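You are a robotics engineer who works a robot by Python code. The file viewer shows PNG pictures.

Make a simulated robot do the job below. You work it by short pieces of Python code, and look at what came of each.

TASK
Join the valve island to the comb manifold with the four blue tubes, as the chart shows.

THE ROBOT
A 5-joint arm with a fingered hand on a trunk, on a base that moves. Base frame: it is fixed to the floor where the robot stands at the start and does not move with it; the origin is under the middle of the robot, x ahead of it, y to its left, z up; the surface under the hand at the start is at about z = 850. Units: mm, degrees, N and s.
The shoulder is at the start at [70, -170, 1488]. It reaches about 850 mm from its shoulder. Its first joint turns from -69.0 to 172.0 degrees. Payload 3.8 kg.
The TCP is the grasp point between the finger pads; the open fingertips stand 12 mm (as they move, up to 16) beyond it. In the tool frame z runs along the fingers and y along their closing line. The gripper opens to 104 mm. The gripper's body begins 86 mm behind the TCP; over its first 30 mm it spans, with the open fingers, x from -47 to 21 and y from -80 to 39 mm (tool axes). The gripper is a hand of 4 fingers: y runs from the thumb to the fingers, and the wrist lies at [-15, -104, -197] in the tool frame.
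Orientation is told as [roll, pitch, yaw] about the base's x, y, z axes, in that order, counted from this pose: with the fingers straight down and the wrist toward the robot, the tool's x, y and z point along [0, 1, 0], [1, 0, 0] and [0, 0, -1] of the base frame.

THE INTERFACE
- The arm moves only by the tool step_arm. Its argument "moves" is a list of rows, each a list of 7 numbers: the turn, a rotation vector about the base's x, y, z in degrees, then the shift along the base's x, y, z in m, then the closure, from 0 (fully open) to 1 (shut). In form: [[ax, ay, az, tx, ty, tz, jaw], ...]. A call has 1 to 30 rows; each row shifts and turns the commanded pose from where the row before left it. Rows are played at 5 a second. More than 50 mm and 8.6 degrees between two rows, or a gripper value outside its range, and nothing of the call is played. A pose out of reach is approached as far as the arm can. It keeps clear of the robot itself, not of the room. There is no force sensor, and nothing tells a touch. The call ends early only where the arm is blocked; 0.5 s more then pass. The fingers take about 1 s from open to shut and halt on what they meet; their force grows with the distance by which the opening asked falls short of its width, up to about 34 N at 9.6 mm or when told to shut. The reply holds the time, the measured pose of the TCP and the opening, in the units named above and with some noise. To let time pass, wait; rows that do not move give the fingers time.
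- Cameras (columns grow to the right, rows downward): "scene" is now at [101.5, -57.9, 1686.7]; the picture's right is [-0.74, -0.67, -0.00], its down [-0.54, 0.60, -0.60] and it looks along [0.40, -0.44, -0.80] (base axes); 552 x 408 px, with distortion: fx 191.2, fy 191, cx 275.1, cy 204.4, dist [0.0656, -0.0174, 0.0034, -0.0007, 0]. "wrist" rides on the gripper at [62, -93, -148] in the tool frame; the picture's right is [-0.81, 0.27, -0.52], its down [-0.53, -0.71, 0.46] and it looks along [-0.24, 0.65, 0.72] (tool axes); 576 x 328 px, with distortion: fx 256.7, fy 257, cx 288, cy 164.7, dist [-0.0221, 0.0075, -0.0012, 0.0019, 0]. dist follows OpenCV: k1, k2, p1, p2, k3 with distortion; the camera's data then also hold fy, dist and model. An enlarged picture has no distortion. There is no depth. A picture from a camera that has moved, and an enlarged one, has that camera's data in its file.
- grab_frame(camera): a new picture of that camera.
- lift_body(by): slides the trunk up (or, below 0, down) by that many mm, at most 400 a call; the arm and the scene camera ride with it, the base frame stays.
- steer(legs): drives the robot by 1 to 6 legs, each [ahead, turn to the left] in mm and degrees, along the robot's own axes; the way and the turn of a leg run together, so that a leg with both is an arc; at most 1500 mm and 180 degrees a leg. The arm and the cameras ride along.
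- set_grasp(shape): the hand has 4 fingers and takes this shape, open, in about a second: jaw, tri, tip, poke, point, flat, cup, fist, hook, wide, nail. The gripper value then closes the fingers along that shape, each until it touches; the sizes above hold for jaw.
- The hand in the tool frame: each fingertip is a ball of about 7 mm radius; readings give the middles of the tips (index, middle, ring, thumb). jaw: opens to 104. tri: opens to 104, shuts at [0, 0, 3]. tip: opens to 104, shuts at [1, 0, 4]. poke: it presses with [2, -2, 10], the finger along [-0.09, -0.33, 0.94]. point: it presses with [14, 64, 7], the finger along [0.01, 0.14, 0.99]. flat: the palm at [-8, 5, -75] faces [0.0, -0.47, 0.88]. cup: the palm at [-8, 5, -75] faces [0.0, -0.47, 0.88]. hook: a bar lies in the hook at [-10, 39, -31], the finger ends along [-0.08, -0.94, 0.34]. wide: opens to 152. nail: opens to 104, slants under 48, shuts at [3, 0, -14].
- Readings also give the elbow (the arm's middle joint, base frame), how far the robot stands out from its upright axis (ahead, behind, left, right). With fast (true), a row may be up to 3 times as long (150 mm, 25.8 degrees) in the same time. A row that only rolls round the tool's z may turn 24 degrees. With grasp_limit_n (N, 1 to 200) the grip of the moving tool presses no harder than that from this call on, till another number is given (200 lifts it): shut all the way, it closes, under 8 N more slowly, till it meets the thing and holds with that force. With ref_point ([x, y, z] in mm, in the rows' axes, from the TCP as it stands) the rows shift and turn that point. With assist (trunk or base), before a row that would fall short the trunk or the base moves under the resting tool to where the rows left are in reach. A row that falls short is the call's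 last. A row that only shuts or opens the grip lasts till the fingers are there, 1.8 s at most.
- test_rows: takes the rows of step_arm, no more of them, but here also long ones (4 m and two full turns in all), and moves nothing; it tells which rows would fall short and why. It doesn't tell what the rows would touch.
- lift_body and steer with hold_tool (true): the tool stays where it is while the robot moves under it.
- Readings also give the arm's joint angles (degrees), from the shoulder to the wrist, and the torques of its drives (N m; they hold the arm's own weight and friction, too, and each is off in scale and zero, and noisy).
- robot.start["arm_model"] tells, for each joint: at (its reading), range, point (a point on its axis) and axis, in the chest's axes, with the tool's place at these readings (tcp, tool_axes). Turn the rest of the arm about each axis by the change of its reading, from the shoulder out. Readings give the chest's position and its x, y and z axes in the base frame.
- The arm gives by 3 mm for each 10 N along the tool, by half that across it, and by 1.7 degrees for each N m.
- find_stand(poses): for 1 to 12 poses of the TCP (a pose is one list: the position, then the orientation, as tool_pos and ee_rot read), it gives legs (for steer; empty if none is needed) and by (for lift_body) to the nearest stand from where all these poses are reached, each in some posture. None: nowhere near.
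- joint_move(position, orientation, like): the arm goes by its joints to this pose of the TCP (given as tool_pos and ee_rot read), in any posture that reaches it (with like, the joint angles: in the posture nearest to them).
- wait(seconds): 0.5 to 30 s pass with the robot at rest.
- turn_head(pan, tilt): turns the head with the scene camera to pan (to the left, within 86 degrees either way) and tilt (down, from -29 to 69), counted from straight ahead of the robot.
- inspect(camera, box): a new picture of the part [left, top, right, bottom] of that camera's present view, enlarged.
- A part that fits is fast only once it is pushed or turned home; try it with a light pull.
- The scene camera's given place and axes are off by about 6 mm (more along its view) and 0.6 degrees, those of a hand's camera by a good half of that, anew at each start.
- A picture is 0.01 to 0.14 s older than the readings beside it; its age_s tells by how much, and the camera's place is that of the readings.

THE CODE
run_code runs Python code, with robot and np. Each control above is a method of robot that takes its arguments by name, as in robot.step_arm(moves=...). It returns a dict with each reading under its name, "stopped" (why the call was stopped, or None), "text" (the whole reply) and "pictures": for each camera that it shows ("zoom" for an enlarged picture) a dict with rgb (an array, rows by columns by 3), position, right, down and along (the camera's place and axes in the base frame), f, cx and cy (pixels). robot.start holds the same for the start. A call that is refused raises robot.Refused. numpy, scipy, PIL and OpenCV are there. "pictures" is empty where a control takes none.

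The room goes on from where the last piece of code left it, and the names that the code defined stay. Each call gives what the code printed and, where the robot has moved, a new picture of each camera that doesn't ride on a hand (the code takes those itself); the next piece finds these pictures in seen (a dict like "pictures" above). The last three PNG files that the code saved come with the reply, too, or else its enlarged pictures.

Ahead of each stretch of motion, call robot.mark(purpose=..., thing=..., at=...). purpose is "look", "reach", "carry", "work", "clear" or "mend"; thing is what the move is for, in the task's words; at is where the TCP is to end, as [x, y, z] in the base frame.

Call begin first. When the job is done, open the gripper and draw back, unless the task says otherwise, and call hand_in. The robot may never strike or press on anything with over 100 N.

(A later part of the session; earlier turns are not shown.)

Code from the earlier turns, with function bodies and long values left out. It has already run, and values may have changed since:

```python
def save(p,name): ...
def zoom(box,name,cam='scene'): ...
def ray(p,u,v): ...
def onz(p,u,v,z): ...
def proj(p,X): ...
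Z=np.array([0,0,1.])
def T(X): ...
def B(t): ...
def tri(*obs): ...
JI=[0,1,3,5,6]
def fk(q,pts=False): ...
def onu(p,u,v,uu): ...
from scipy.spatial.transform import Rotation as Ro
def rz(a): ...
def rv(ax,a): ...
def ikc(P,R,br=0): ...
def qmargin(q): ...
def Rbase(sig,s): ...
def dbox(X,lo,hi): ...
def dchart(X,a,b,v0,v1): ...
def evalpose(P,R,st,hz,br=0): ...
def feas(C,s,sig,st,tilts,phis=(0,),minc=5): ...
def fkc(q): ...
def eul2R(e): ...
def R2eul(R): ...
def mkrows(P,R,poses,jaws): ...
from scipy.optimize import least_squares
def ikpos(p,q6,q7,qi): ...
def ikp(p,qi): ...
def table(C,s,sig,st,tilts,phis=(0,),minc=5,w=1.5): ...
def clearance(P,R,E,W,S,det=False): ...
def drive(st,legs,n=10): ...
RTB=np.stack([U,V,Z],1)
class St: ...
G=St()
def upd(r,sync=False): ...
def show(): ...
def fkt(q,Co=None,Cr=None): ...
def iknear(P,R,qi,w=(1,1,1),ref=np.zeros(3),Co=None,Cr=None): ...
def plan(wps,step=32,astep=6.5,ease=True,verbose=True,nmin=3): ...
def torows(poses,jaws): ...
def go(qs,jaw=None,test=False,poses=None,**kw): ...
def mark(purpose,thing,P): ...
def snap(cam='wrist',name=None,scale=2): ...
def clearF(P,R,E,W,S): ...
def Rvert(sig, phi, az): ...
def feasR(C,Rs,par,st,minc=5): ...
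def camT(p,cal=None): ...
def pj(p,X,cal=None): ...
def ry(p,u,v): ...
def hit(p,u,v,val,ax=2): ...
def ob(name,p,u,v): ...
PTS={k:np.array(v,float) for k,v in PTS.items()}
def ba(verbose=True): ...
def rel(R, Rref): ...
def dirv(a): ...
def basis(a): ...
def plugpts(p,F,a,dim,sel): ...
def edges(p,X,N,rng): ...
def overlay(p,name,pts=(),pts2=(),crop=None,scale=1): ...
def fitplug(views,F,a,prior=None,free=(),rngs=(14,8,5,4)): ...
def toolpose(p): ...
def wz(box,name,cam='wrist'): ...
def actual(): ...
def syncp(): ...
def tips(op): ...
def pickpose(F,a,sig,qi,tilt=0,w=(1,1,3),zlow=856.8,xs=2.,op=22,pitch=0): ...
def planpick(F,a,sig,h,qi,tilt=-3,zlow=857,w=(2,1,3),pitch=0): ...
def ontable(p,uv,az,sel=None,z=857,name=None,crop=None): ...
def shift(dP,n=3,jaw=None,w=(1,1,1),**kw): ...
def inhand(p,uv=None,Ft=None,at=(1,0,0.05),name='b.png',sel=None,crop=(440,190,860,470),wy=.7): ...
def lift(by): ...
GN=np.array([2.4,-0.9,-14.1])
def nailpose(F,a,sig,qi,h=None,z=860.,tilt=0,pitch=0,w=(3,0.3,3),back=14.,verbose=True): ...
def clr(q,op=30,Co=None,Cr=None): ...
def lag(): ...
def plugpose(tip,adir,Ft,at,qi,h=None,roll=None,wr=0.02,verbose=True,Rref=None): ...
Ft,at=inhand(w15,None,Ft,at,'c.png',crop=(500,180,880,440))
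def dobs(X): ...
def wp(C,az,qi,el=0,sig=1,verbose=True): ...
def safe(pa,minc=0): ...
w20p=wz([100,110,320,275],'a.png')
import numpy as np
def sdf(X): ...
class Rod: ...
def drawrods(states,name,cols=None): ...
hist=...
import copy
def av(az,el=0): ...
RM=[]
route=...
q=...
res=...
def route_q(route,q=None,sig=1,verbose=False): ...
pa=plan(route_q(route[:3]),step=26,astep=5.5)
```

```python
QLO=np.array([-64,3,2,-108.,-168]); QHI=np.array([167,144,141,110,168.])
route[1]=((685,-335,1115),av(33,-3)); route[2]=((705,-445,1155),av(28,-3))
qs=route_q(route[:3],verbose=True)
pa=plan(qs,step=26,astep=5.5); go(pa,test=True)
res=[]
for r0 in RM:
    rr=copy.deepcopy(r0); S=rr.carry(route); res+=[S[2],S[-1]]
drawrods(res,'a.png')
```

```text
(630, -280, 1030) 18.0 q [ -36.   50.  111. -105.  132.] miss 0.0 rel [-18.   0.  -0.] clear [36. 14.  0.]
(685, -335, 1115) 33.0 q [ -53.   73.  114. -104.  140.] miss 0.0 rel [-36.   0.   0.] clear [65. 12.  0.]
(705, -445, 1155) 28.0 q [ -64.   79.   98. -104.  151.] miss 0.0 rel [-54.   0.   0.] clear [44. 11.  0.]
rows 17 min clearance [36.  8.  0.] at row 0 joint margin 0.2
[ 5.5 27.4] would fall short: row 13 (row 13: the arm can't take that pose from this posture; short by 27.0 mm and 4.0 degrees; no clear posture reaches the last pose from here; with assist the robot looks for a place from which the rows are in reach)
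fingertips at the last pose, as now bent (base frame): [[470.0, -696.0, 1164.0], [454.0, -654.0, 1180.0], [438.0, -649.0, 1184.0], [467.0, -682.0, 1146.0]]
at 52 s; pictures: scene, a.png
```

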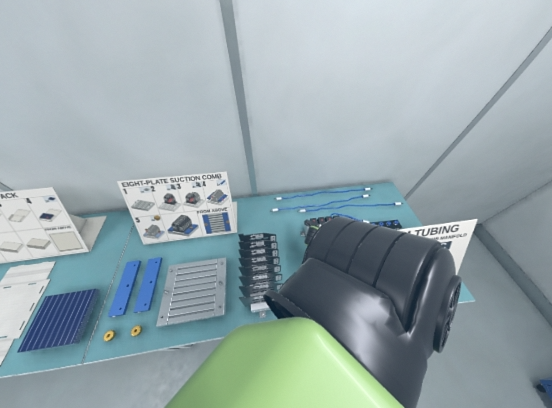

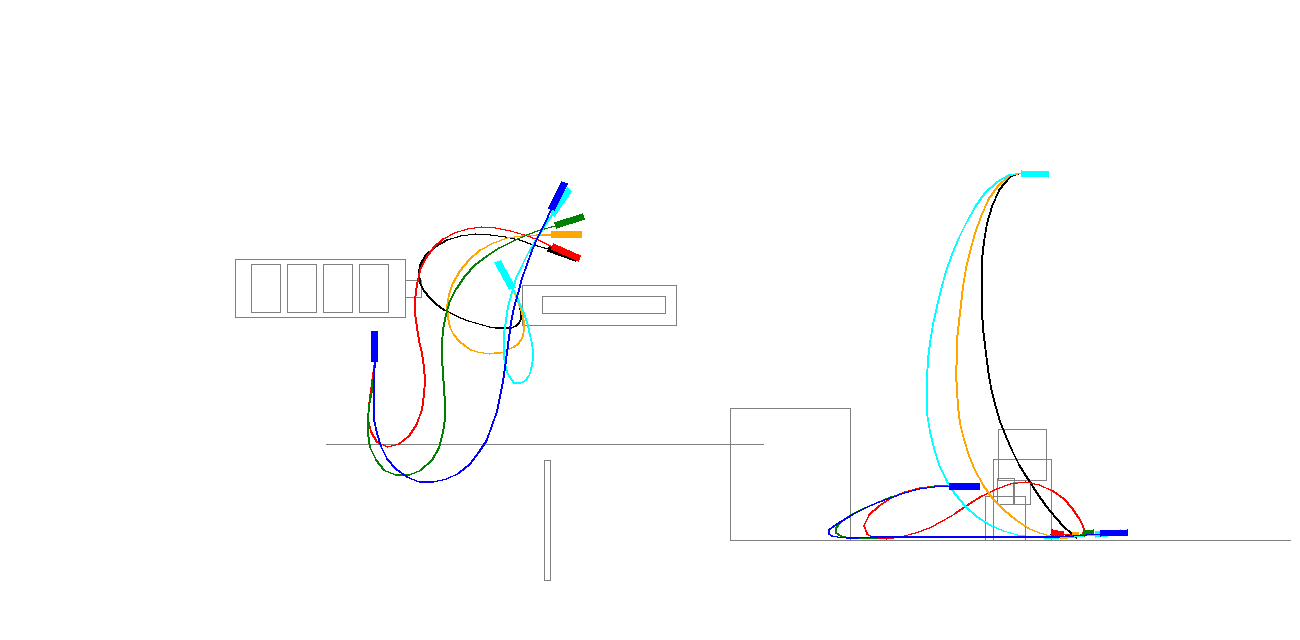

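```python
def truecmd(n=10):
    acc=[]
    for k in range(n):
        d=(k+.5)/n-.5; t=robot.test_rows(moves=[[0,0,0,d/1000,d/1000,d/1000,G.jaw]])['text']
        acc.append(np.array(eval(t.split('(base frame): ')[1].split('\n')[0]))-d)
    X=np.mean(acc,0)@RTB; Ft_=np.array(G.r['fingertips']); 
    Rr,_=Ro.align_vectors(X-X.mean(0),Ft_-Ft_.mean(0)); R=Rr.as_matrix(); P=X.mean(0)-R@Ft_.mean(0)
    return P,R,np.abs(P+Ft_@R.T-X).max()
P,R,e=truecmd(); print(P-G.P,np.degrees(Ro.from_matrix(R@G.R.T).as_rotvec()),e); lag()
for k in range(10,17):
    q=pa[k]; print(k+1,q.round(1),fkt(q)[0].round(0))
    
for k in range(10,16):
    (P1,R1),(P2,R2)=fkt(pa[k])[:2],fkt(pa[k+1])[:2]; Rm=Ro.from_matrix([R1,R2]).mean().as_matrix(); print(ikc(G.Cr.T@((P1+P2)/2-G.Co),G.Cr.T@Rm)[1])
```

```text
[-1.38 -0.79  0.64] [ 0.31 -0.12 -1.15] 0.22635827134786268
actual-cmd [-1.54 -0.5   1.45] tip heights [914.5 913.1]
11 [ -54.7   74.3  113.1 -104.6  141.4] [ 690. -350. 1108.]
12 [ -57.8   77.   111.2 -105.3  144.2] [ 696. -369. 1120.]
13 [ -60.2   78.7  108.3 -105.9  146.5] [ 701. -391. 1130.]
14 [ -62.1   79.5  104.6 -105.9  148.6] [ 705. -416. 1139.]
15 [ -63.3   79.5  101.2 -105.3  150.2] [ 707. -438. 1144.]
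16 [ -63.7   79.3   98.9 -104.6  151.2] [ 708. -452. 1147.]
17 [ -63.8   79.1   98.1 -104.4  151.5] [ 708. -457. 1148.]
0.011434308048645796
-0.0724812238107104
-0.15628531796389794
-0.15211983564354417
-0.06905849265931446
-0.023356779486446544
at 52 s; pictures: scene
```

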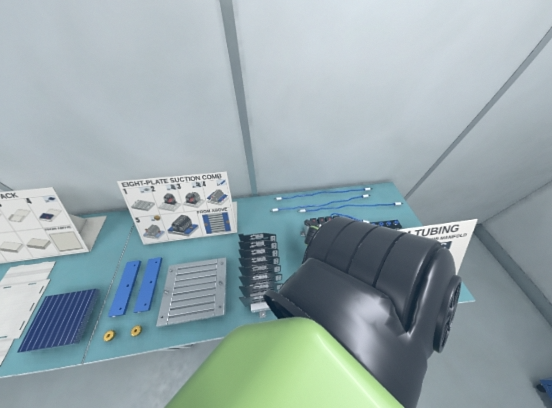

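```python
D=[]
for l in G.log:
    A=np.array(l['chest axes']).T; u_,s_,vt=np.linalg.svd(A); A=u_@vt
    D.append((np.array(l['joint angles'])[JI],A.T@(np.array(l['tool_pos'])-l['chest position']),A.T@eul2R(l['ee_rot'])))
for q,P,R in D[::2]:
    p,r_=fkc(q)[:2]; print(q,'dP',(P-p).round(1),'dR',np.degrees(Ro.from_matrix(R@r_.T).as_rotvec()).round(2),'res',ikc(P,R)[1].round(2))
```

```text
[-53.1  57.7 118.  -28.   57.7] dP [0.7 0.  0.3] dR [-0.02  0.13 -0.  ] res -0.25
[-12.   52.4 135.9 -92.2  69.6] dP [ 0.4 -0.8  0.1] dR [ 0.11  0.16 -0.11] res -0.4
[  2.3  23.9  77.2 -55.   48.8] dP [ 0.8 -0.3 -0.3] dR [0.08 0.12 0.01] res -0.13
[  4.9  22.2  65.5 -45.2  49. ] dP [ 0.5 -0.4 -0.1] dR [ 0.12  0.08 -0.  ] res -0.19
[  1.6  24.2  78.1 -54.6  50. ] dP [0.9 0.5 0.3] dR [ 0.13  0.27 -0.05] res -0.13
[ -3.1  27.9  91.6 -60.3  55.1] dP [1.7 0.3 0.6] dR [ 0.22  0.18 -0.04] res -0.3
[ -2.5  27.4  90.4 -59.6  54.6] dP [-0.6  0.2  0.1] dR [0.08 0.15 0.14] res -0.24
[ -3.1  27.7  91.3 -60.1  55. ] dP [ 0.8 -1.3 -0.6] dR [-0.03 -0.04 -0.16] res 0.05
[ -3.   27.7  91.3 -60.1  55. ] dP [-0.7 -1.4  0.2] dR [ 0.    0.08 -0.06] res -0.17
[  0.   24.9  80.2 -53.5  51.1] dP [-0.1  0.1  1.1] dR [-0.04  0.02  0.09] res -0.06
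[  0.2  24.8  79.8 -53.1  50.9] dP [-0.7  1.2 -0.3] dR [ 0.19  0.08 -0.07] res -0.08
[ -2.6  27.9  89.3 -60.2  53. ] dP [-1.2 -1.1 -0. ] dR [0.17 0.35 0.19] res -0.59
[-41.4  64.5 105.8 -85.1 127.2] dP [ 0.3 -1.6  0.8] dR [0.31 0.05 0.02] res -0.96
[ -56.4   76.7  131.1 -109.7  144. ] dP [ 0.3 -1.  -1. ] dR [ 0.02 -0.03  0.17] res 0.12
at 52 s; pictures: none, as the robot has not moved
```

```python
P,R,e=truecmd(20); print(P-G.P,np.degrees(Ro.from_matrix(R@G.R.T).as_rotvec()),e)
Pk,Rk=G.P.copy(),G.R.copy()
for f in (0,0.5,1):
    G.P=P; G.R=Ro.from_rotvec(f*Ro.from_matrix(R@Rk.T).as_rotvec()).as_matrix()@Rk
    go(pa,test=True)
```

```text
[-1.35 -0.72  0.66] [ 0.47 -0.18 -1.23] 0.2338149816243913
[ 5.5 27.4] would fall short: row 14 (row 14: the arm can't take that pose from this posture; short by 19.0 mm and 2.0 degrees; no clear posture reaches the last pose from here; with assist the robot looks for a place from which the rows are in reach)
fingertips at the last pose, as now bent (base frame): [[471.0, -696.0, 1164.0], [456.0, -654.0, 1180.0], [440.0, -649.0, 1184.0], [468.0, -682.0, 1146.0]]
[ 5.5 27.4] would fall short: row 16 (row 16: joint 1 at its end (1 is at the shoulder); short by 9.0 mm and 1.0 degrees; another posture of the arm reaches the last pose; with assist the robot looks for a place from which the rows are in reach)
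fingertips at the last pose, as now bent (base frame): [[471.0, -696.0, 1164.0], [456.0, -654.0, 1180.0], [440.0, -649.0, 1184.0], [468.0, -682.0, 1146.0]]
[ 5.5 27.4] every row is in reach
fingertips at the last pose, as now bent (base frame): [[472.0, -696.0, 1164.0], [456.0, -654.0, 1180.0], [440.0, -649.0, 1184.0], [468.0, -682.0, 1146.0]]
at 52 s; pictures: scene
```

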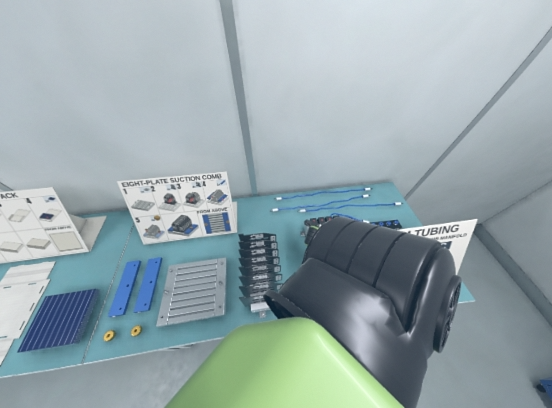

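```python
mark('mend','first blue tube, out of the slot between the valves',fkt(pa[-1])[0])
r=go(safe(pa,10))
w21=snap('wrist','a.png')
```

```text
t 56.3 stopped None | TCP [ 708.4 -456.1 1147.4] cmd [ 708.1 -456.8 1147.6] rot err [-0.73  0.84  0.74] | open 7.4 
 q [ -64.9   79.9   98.6 -104.6  151.4] tq [ 0.37  7.91 -0.46 -0.77 -0.01] stand [158.8   7.9  40.3] h 1488.7 
 tips [[4.2, 9.9, -13.9], [-9.2, -2.9, -58.1], [-25.4, -3.8, -64.8], [4.3, -12.9, -14.9]]
at 56 s; pictures: scene, a.png
```

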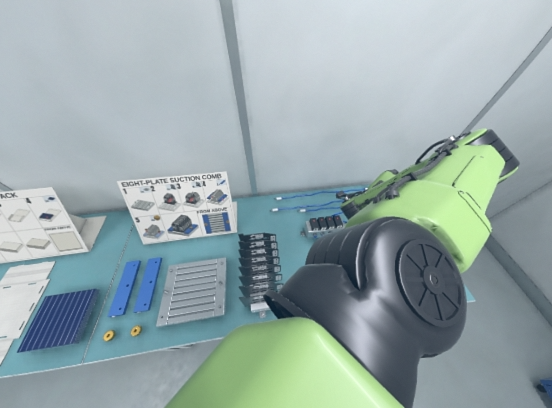

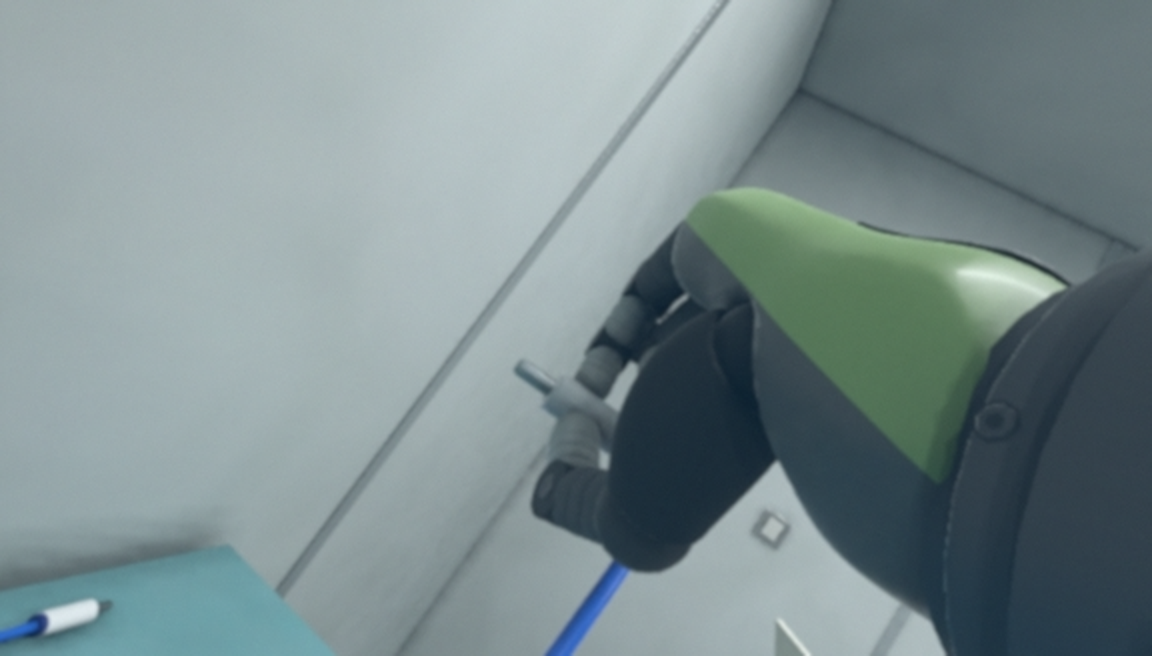

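```python
s21=wz([298,195,360,245],'a.png','scene')
```

```text
at 56 s; pictures: a.png
```

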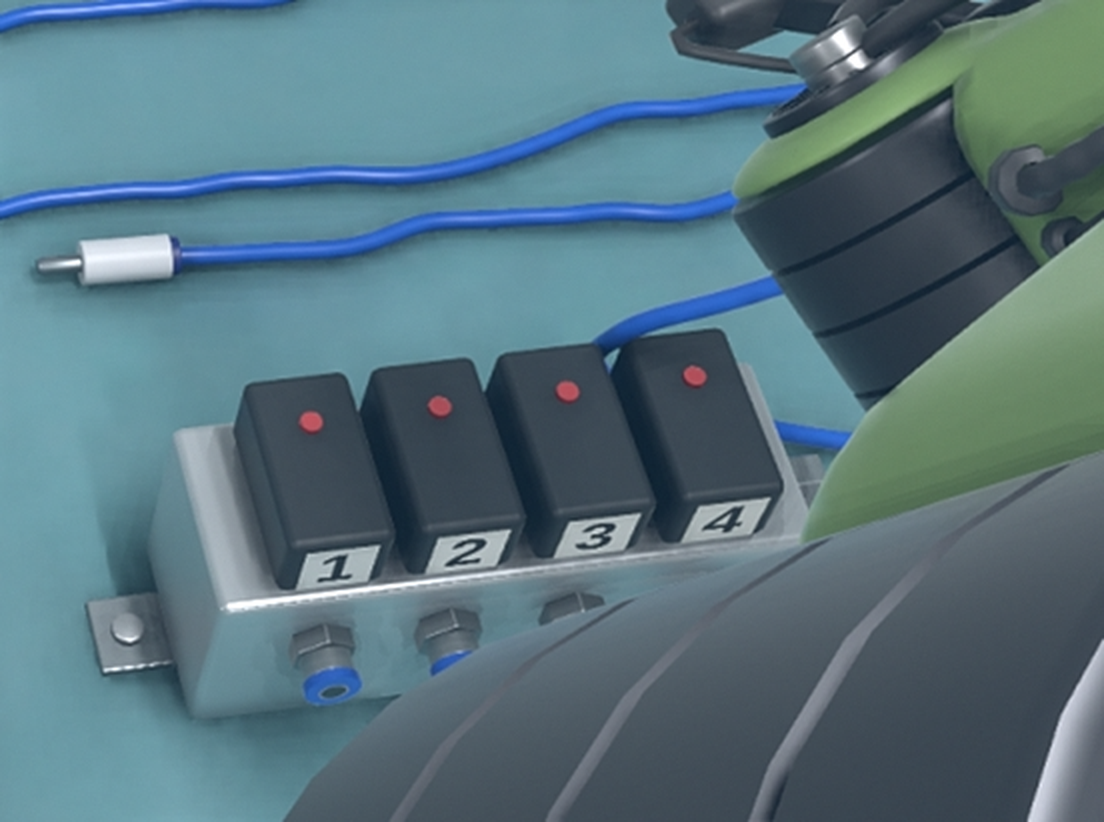

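```python
for n,uv in dict(red1=(311,421),red2=(440,406),red3=(567,391),red4=(694,376),bolt=(127,627),t3=(126,259),p1=(334,690)).items(): ob(n,s21,*uv)
print('hook',hit(s21,603,348,938),'low',hit(s21,780,430,856),hit(s21,850,440,856))
cur=G.P+G.R@GN; a0=G.R@at; print(cur,a0)
init=[cur+a0*15,cur-a0*15,cur-a0*45+[0,0,-25],(665,-420,1050),(705,-320,965),(714,-296,938),(724,-294,905),(738,-325,862),(735,-380,854),(722,-455,857),(715,-484,857)]
print(np.linalg.norm(np.diff(np.array(init),axis=0),axis=1).sum())
RM=[]
for Lg,mu in [(55,1.0),(65,1.0),(75,1.0)]:
    rr=Rod(init,Lg=Lg,mu=mu); rr.carry([(cur,a0)]*5); RM.append(rr)
tail=[((668,-420,1070),av(20)),((635,-375,990),av(10)),((606,-335,935),av(3)),((610,-314,895),av(0)),((634,-314,895),av(0))]
optA=[((775,-480,1165),av(35)),((740,-540,1160),av(30)),((690,-490,1125),av(24))]
q=G.q
for c,a_ in optA: q=wp(c,np.degrees(np.arctan2(a_[1],a_[0])).round(),q)
res=[]
for r0 in RM:
    rr=copy.deepcopy(r0); X0=rr.X.copy(); S=rr.carry(optA+tail); res+=[X0,S[1],S[-1]]
drawrods(res,'a.png')
```

```text
hook [ 721.34 -294.44  938.  ] low [ 734.35 -374.46  856.  ] [ 728.17 -394.48  856.  ]
[ 705. -445. 1155.] [ 0.86  0.5  -0.08]
589.041816523404
(775, -480, 1165) 35.0 q [-64.  83.  85. -89. 154.] miss 0.0 rel [-54.   0.   2.] clear [92. 11.  0.]
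(740, -540, 1160) 30.0 q [-64.  78.  78. -86. 155.] miss 0.0 rel [-55.   0.   4.] clear [73. 11.  0.]
(690, -490, 1125) 24.0 q [-64.  75.  91. -95. 155.] miss 0.0 rel [-50.   0.  -1.] clear [29. 11.  0.]
at 56 s; pictures: a.png
```

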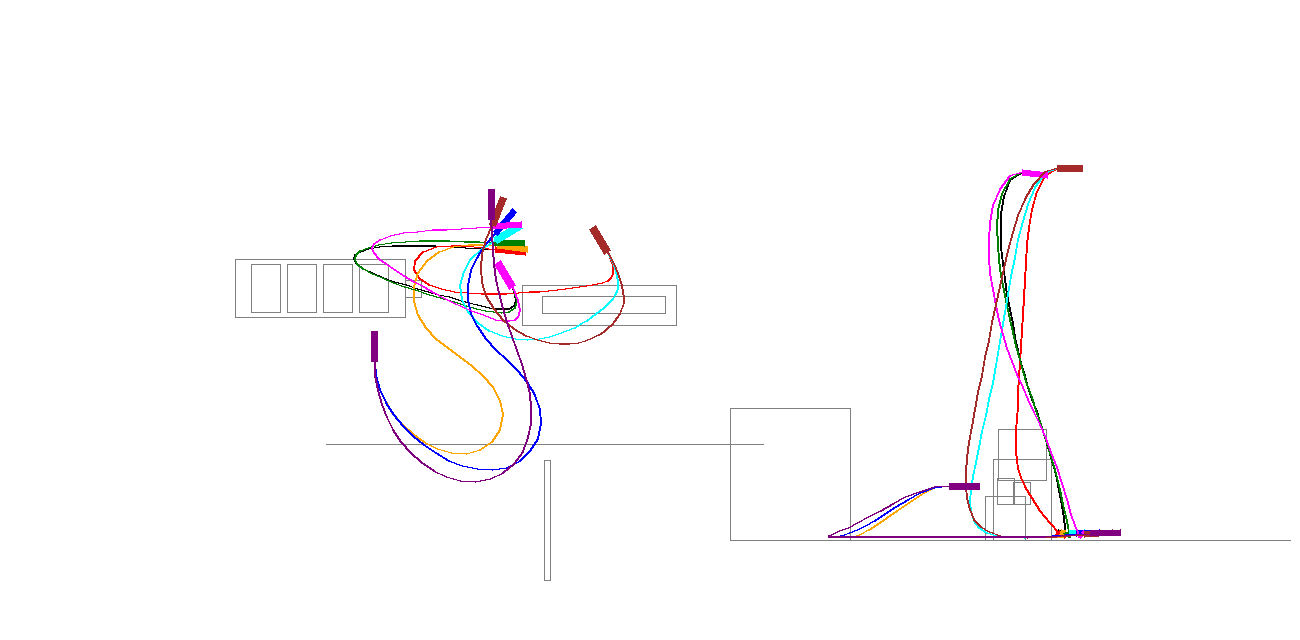

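```python
optA=[((772,-480,1155),av(33)),((735,-530,1140),av(27))]
QLO[0]=-62
pa=plan(route_q(optA,verbose=True),step=24,astep=5)
mark('mend','first blue tube, out of the slot between the valves',fkt(pa[-1])[0])
r=go(safe(pa,10))
s22=wz([298,185,398,255],'a.png','scene'); w22=snap('wrist','b.png')
```

```text
(772, -480, 1155) 33.0 q [-62.  82.  85. -87. 152.] miss 0.0 rel [-51.   0.   1.] clear [91. 11.  0.]
(735, -530, 1140) 27.0 q [-62.  77.  80. -84. 153.] miss 0.0 rel [-51.   0.   1.] clear [67. 11.  0.]
rows 9 min clearance [51.6 11.   0. ] at row 0 joint margin 0.0
t 59.0 stopped None | TCP [ 737.9 -538.7 1131.9] cmd [ 737.9 -541.4 1131.8] rot err [-0.49  0.66  0.74] | open 6.8 
 q [-63.3  77.1  80.3 -84.6 153.2] tq [-0.56  8.95 -1.97 -0.67 -0.01] stand [158.6   7.8  40.3] h 1488.7 
 tips [[4.2, 9.9, -13.9], [-9.2, -2.9, -58.1], [-25.4, -3.8, -64.8], [1.5, -12.6, -14.8]]
at 60 s; pictures: scene, a.png, b.png
```

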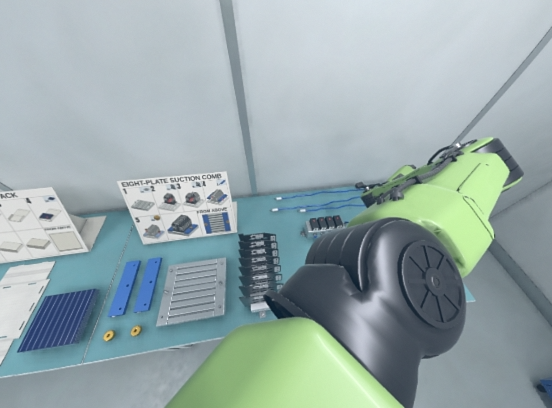

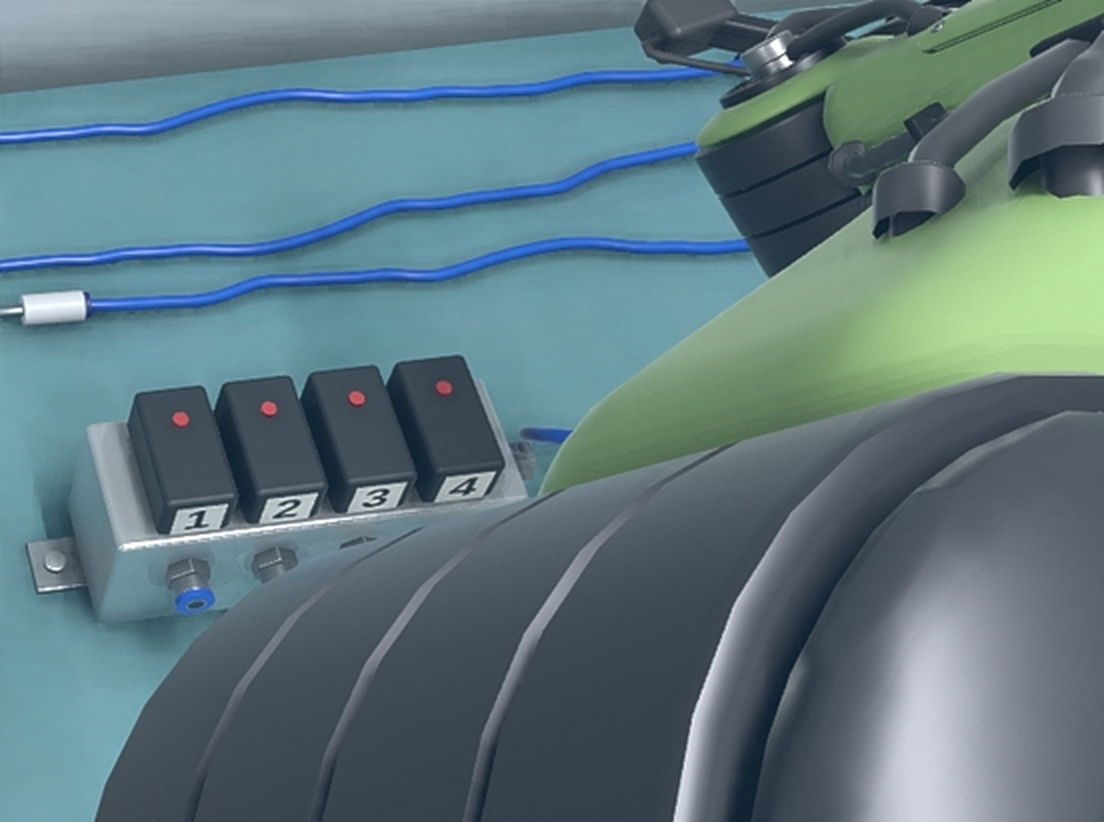

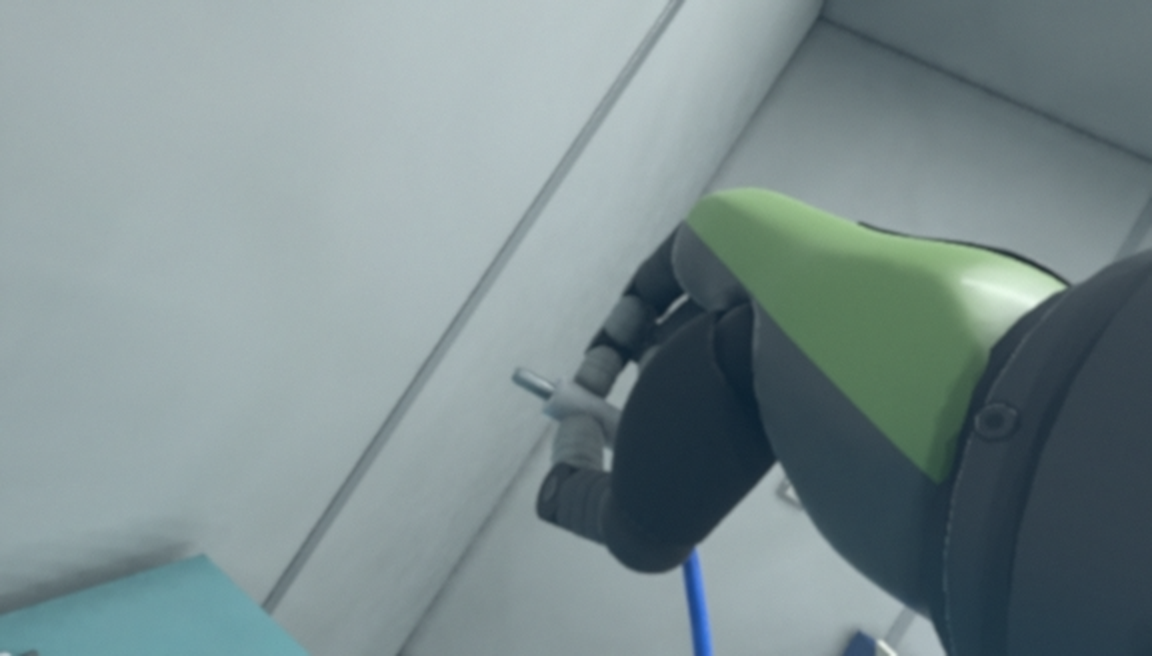

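```python
QLO[0]=-64
tail=[((690,-475,1105),av(22)),((660,-410,1045),av(17)),((630,-365,985),av(10)),((607,-332,932),av(3)),((606,-314,895),av(0))]
pa=plan(route_q(tail,verbose=True),step=24,astep=5); print([round(clr(q,16)[0]) for q in pa])
mark('carry','first blue tube to valve coupling 4',fkt(pa[-1])[0])
r=go(safe(pa,4)); lag()
w23=snap('wrist','a.png'); w23p=wz([190,140,320,230],'b.png')
```

```text
(690, -475, 1105) 22.0 q [-58.  71.  91. -94. 150.] miss 0.0 rel [-45.   0.  -1.] clear [32. 11.  0.]
(660, -410, 1045) 17.0 q [-46.  60.  96. -95. 140.] miss 0.0 rel [-32.   1.  -1.] clear [21. 10.  0.]
(630, -365, 985) 10.0 q [-36.  49.  93. -95. 136.] miss 0.0 rel [-23.   1.  -0.] clear [8. 9. 0.]
(607, -332, 932) 3.0 q [-29.  40.  87. -93. 136.] miss 0.0 rel [-16.   1.  -0.] clear [8. 8. 0.]
(606, -314, 895) 0.0 q [-24.  36.  79. -89. 135.] miss 0.0 rel [-12.   0.  -0.] clear [7. 8. 0.]
rows 18 min clearance [4.5 9.  0. ] at row 12 joint margin 2.0
[64, 53, 42, 34, 28, 25, 22, 21, 18, 13, 11, 8, 4, 6, 7, 7, 7, 7]
t 63.9 stopped None | TCP [ 602.4 -318.4  882.3] cmd [ 603.7 -317.8  881.4] rot err [0.17 0.44 0.99] | open 5.4 
 q [-24.7  36.1  80.1 -88.7 134.3] tq [-1.49 10.93  2.98 -0.39  0.02] stand [158.7   7.8  40.3] h 1488.7 
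 tips [[3.0, 8.3, -13.1], [-9.2, -2.9, -58.1], [-25.4, -3.8, -64.8], [1.2, -12.2, -14.8]]
actual-cmd [-1.92  0.14  1.08] tip heights [896.9 894.5]
at 64 s; pictures: scene, a.png, b.png
```

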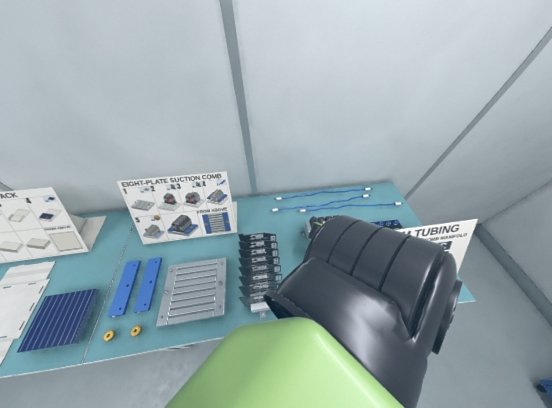

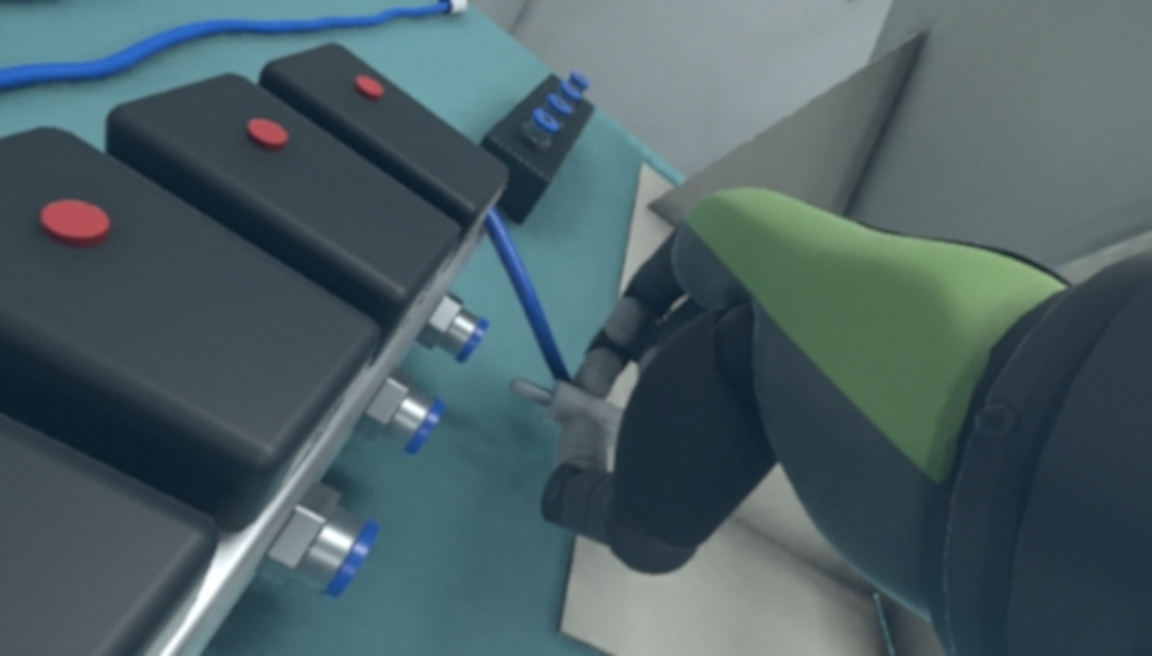

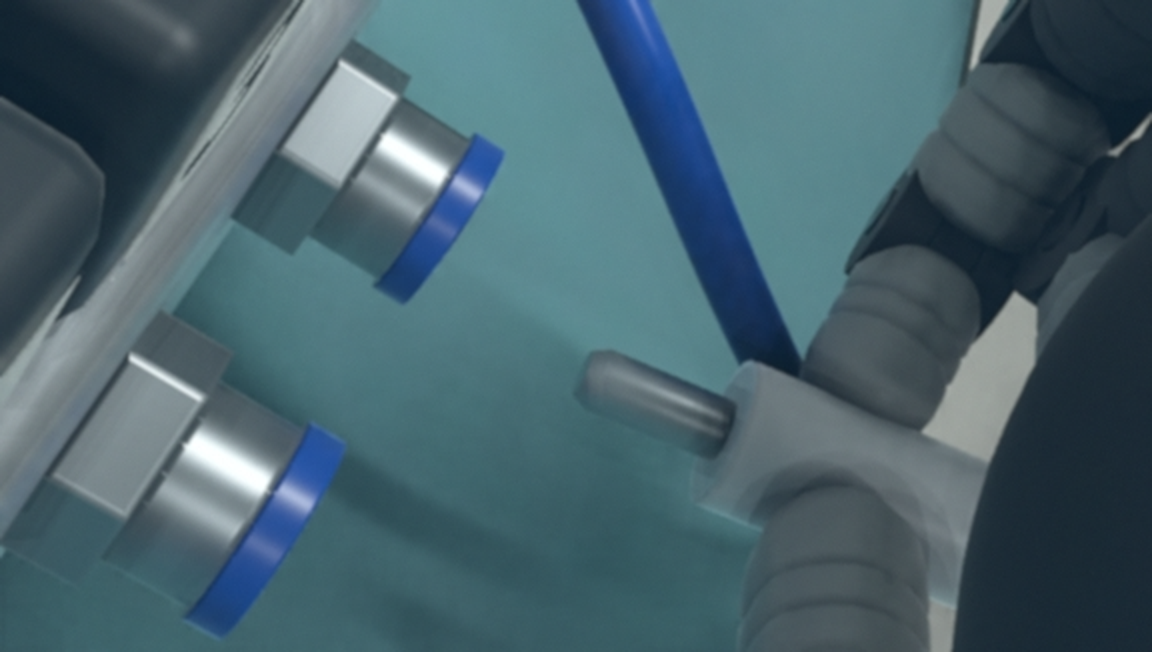

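```python
Ft,at=inhand(w23p,(725,432),at=(1,-0.1,0.05),name='a.png',crop=(540,300,1000,620),sel=dict(wa=(-20,-1.5),wb=(-5,-1.5)))
for n,uv in dict(p4=(454.5,227),p3=(285,540)).items(): ob(n,w23p,*uv); print(n,pj(w23p,PTS[n]))
ba(False); print({k:PTS[k].round(1) for k in ('p1','p2','p3','p4')})
```

```text
in hand: face [ 14.13  -1.75 -10.27] axis [0.988, -0.084, 0.129] tip [27.47 -2.88 -8.53] mid [  0.   -0.5 -12.1] fit 0.58 | world [ 615.8 -313.5  892.1] [0.986, 0.08, -0.143]
p4 [431.91 220.36]
p3 [256.18 533.86]
{'wrist': array([ 2.18,  0.68,  0.26,  0.19, -0.1 , -0.11]), 'scene': array([ 3.83, -0.79,  5.58, -0.2 , -0.37, -0.42])} [0.38 0.35 0.57 0.09 0.05 0.04 1.95 2.11 1.01 0.13 0.13 0.07] rms 0.82 max 3.1 176
{'p1': array([ 647.2, -203.7,  896.5]), 'p2': array([ 647.3, -240. ,  896.5]), 'p3': array([ 647.3, -276.3,  896.5]), 'p4': array([ 647.3, -312.6,  896.5])}
at 64 s; pictures: a.png
```

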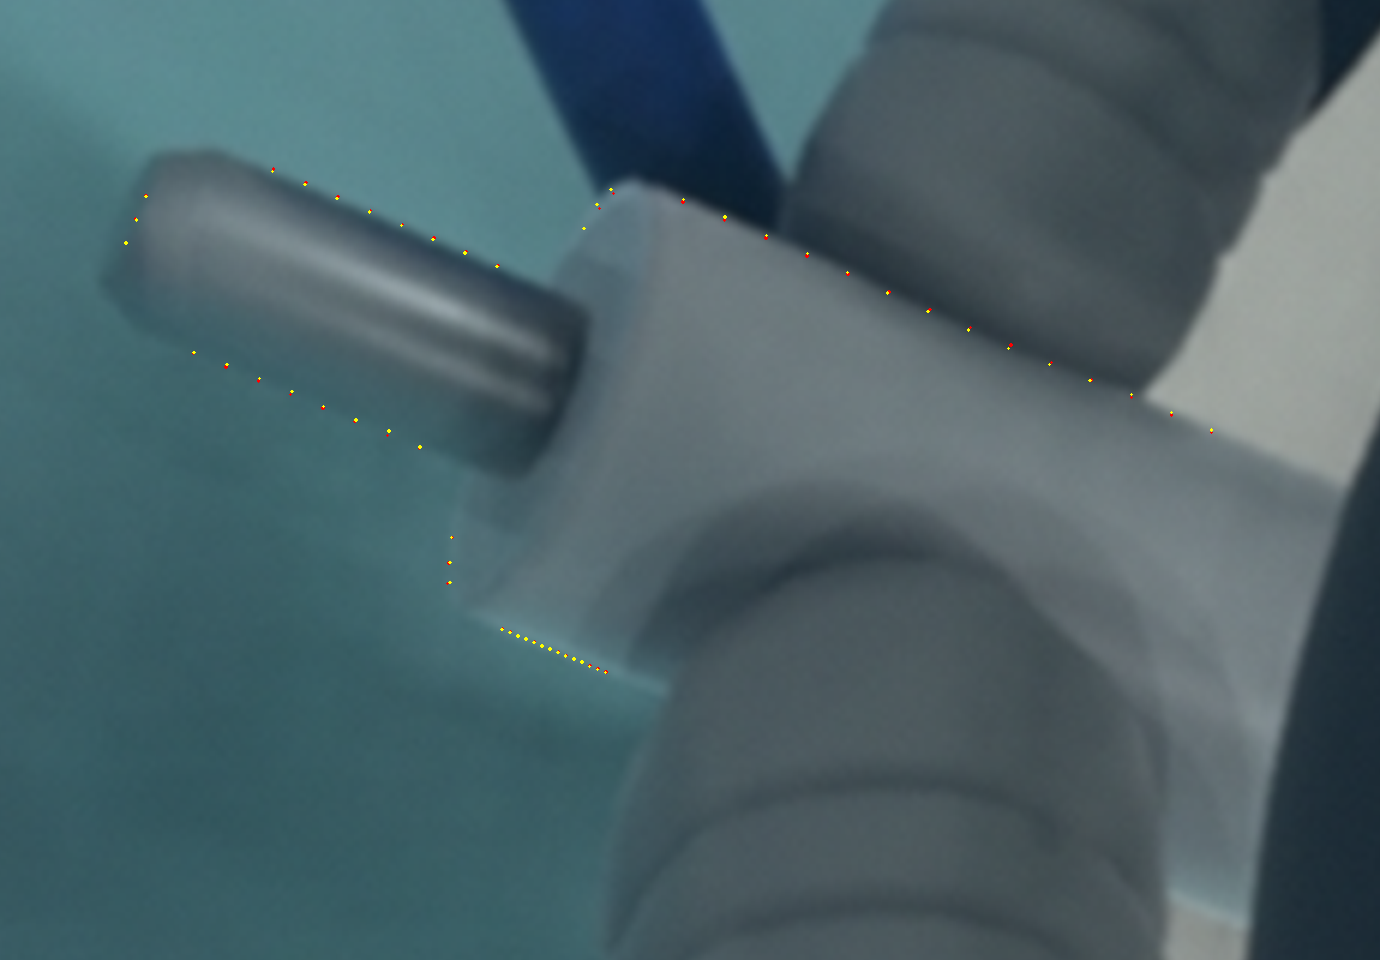

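```python
def collarpts(p,C,ax,Rc,hc):
    # ax points out of the coupling; C is the centre of its mouth
    o,_=camT(p); w=o-C; wp_=w-ax*(w@ax); D=np.linalg.norm(wp_); e1=wp_/D; e2=np.cross(ax,e1); X=[];N=[]; front=w@ax>0
    for sg in (1,-1):
        c=Rc/D; nn=c*e1+sg*np.sqrt(1-c*c)*e2
        for s in np.linspace(0.9,hc-0.9,5): X.append(C-ax*s+nn*Rc); N.append(nn)
    for t in np.radians(np.linspace(-62,62,10)):
        nn=(-1 if front else 1)*np.cos(t)*e1+np.sin(t)*e2; X.append(C+nn*Rc); N.append(ax)
    for t in np.radians(np.linspace(-50,50,8)):
        nn=np.cos(t)*e1+np.sin(t)*e2; X.append(C-ax*hc+nn*Rc); N.append(-ax)
    return np.array(X),np.array(N)
CD=dict(Rc=8.,hc=3.,pitch=36.3)
def fitrow(views,C4,ax,row,free=(),prior=None,name=None,crop=None):
    """views: (picture, offset in pitches from the wanted coupling)"""
    x=np.r_[C4,[CD[k] for k in free]]
    def un(x): d=dict(CD); d.update(zip(free,x[3:])); return x[:3],d
    def pts(x,p,k): C,d=un(x); return collarpts(p,C+row*k*d['pitch'],ax,d['Rc'],d['hc'])
    for rng in (10,6,4,3):
        E=[edges(p,*pts(x,p,k),rng) for p,k in views]
        def f(x):
            r=[((pj(p,pts(x,p,k)[0])-e[0])*e[1]).sum(1)/1.5 for (p,k),e in zip(views,E)]
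            if prior: r.append(prior(x[:3]))
            return np.concatenate(r)
        s=least_squares(f,x,loss='cauchy'); x=s.x
    if name:
        p0=views[0][0]; overlay(p0,name,np.vstack([pj(p,pts(x,p,k)[0]) for p,k in views if p is p0]),np.vstack([e[0] for (p,k),e in zip(views,E) if p is p0]),crop=crop,scale=2)
    print('coupling',x[:3].round(2),dict(zip(free,x[3:].round(2))),'fit',round(np.median(np.abs(s.fun))*1.5,2)); return x[:3]
eU,eV,eZ=np.eye(3)
def closest(p,uv,X):
    o,d=ry(p,*uv); return o+d*((X-o)@d)
C0=closest(w23p,(454.5,227),PTS['p4'])
w23q=wz([120,225,230,310],None)
C1=fitrow([(w23p,0)],C0,-eU,eV,free=('hc',))
C2=fitrow([(w23p,0),(w23p,1)],C0,-eU,eV,free=('hc','Rc'),name='a.png',crop=(150,100,550,650))
C3=fitrow([(w23p,0),(w23p,1),(w23q,2)],C2,-eU,eV,free=('hc','Rc'))
C4=fitrow([(w23p,0),(w23p,1),(w23q,2)],C2,-eU,eV,free=('hc','pitch'))
C5=fitrow([(w20p,0),(w20p,1),(w20p,2)],closest(w20p,(624,213),PTS['p3']),-eU,eV,free=('hc','Rc'))
print(PTS['p4'])
```

```text
coupling [ 646.51 -315.03  894.24] {'hc': np.float64(3.03)} fit 0.05
coupling [ 646.53 -313.59  895.66] {'hc': np.float64(3.0), 'Rc': np.float64(7.98)} fit 0.42
coupling [ 646.36 -313.72  895.54] {'hc': np.float64(2.99), 'Rc': np.float64(8.0)} fit 0.48
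coupling [ 646.36 -313.71  895.55] {'hc': np.float64(2.99), 'pitch': np.float64(36.3)} fit 0.49
coupling [ 647.75 -276.13  895.89] {'hc': np.float64(2.6), 'Rc': np.float64(7.89)} fit 0.37
[ 647.33 -312.6   896.47]
at 64 s; pictures: a.png
```

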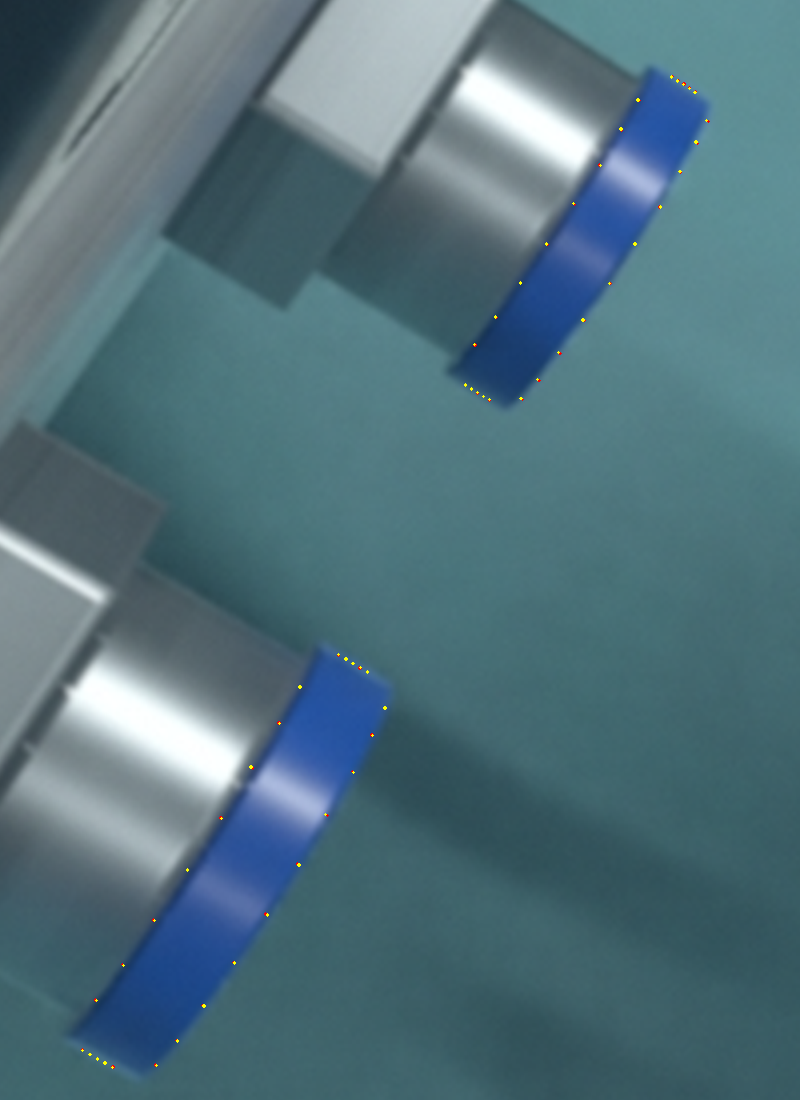

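```python
def align(tip,adir,Ft,at,test=False,n=None,step=6,P=None,R=None,**kw):
    """move so that the stem tip (as the wrist camera sees it now) goes to 'tip', axis adir; offsets between actual and commanded pose are kept"""
    if P is None: P,R=actual()
    Ftc=G.R.T@(P+R@Ft-G.P); atc=G.R.T@R@at
    q=plugpose(np.array(tip,float),adir,Ftc,atc,G.q)
    if test: return q
    Pt,Rt=fkt(q)[:2]; tt=Ftc+atc*13.5; t0=G.P+G.R@tt; ang=np.degrees(Ro.from_matrix(Rt@G.R.T).magnitude())
    n=n or int(max(np.linalg.norm(tip-t0)/step,ang/3,1)+0.99); a0=G.R@atc; qs=[]; qq=G.q
    for f in (np.arange(n)+1)/n:
        qq=plugpose(t0+(tip-t0)*f,a0+(np.array(adir)-a0)*f,Ftc,atc,qq,verbose=False); qs.append(qq)
    return go(qs,**kw)
C4_=np.array([646.4,-313.9,895.3])
for d in (-4,13.5):
    q=align(C4_+[d,0,0],eU,Ft,at,test=True); print(clearF(*fkt(q))[5:12,0].round(0))
```

```text
q [-24.2  36.4  79.4 -86.4 144.2] miss 0.01 rel [-9.7  8.7  5.9] clear [5.8 8.  0. ]
[98. 60. 26.  6. 20. 45. 74.]
q [-21.3  36.8  76.2 -85.7 142.5] miss 0.01 rel [-9.8  8.7  5.9] clear [3. 8. 0.]
[87. 49. 16.  3. 26. 55. 85.]
at 64 s; pictures: none, as the robot has not moved
```

```python
r=align(C4_+[-4,0,0],eU,Ft,at)
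def measure(Cguess,nb=(1,2),sel=None,box=(190,140,320,230),ax=None,row=None):
    global Ft,at
    p=wz(list(box),None); pq=wz([120,190,250,320],None)
    views=[(p,0)]
    for k in nb:
        X=Cguess+eV*k*36.3
        for pp in (p,pq):
            uv=pj(pp,X+np.array([[0,8,8],[0,-8,-8],[0,8,-8],[0,-8,8]])*0.75)
            if (uv>6).all() and (uv[:,0]<1146).all() and (uv[:,1]<646).all(): views.append((pp,k)); break
    C=fitrow(views,Cguess,-eU,eV); Ft,at=inhand(p,None,Ft,at,'b.png',sel=sel or dict(wa=(-20,-1.5),wb=(-5,-1.5)),crop=(380,150,950,600))
    P,R=p['state']['P'],p['state']['R']; tip=P+R@(Ft+at*13.5); o,_=camT(p); los=(C-o); los[0]=0; los/=np.linalg.norm(los); lat=np.cross(eU,los); d=tip-C
    print('tip-mouth',d.round(2),'| across view',round(d@lat,2),'along view',round(d@los,2),'| axis deg across',round(np.degrees((R@at)@lat),1),'along',round(np.degrees((R@at)@los),1))
    overlay(p,'a.png',np.vstack([pj(p,collarpts(p,C+eV*k*36.3,-eU,8,3)[0]) for pp,k in views if pp is p]),pj(p,C-np.outer(np.arange(0,45,1.5),eU)))
    return C,p
C,w24=measure(C4_)
```

```text
q [-24.2  36.4  79.4 -86.4 144.2] miss 0.01 rel [-9.7  8.7  5.9] clear [5.8 8.  0. ]
t 65.1 stopped None | TCP [ 617.2 -317.7  884.9] cmd [ 618.2 -316.9  882.8] rot err [-0.07  0.28  0.66] | open 5.4 
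 q [-24.7  36.6  80.  -86.6 143.8] tq [-0.42 12.15  3.11 -0.35  0.  ] stand [158.7   7.9  40.3] h 1488.7 
 tips [[3.0, 8.3, -13.1], [-9.2, -2.9, -58.1], [-25.4, -3.8, -64.8], [1.2, -12.2, -14.8]]
coupling [ 646.91 -313.78  894.65] {} fit 0.42
in hand: face [ 14.64  -1.93 -10.24] axis [0.969, -0.03, 0.246] tip [27.72 -2.34 -6.92] mid [  0.   -1.5 -14. ] fit 0.44 | world [ 630.2 -314.   896. ] [0.991, -0.079, -0.109]
tip-mouth [-3.35 -1.33 -0.15] | across view -0.91 along view 0.99 | axis deg across 0.7 along 7.7
at 65 s; pictures: scene, b.png, a.png
```

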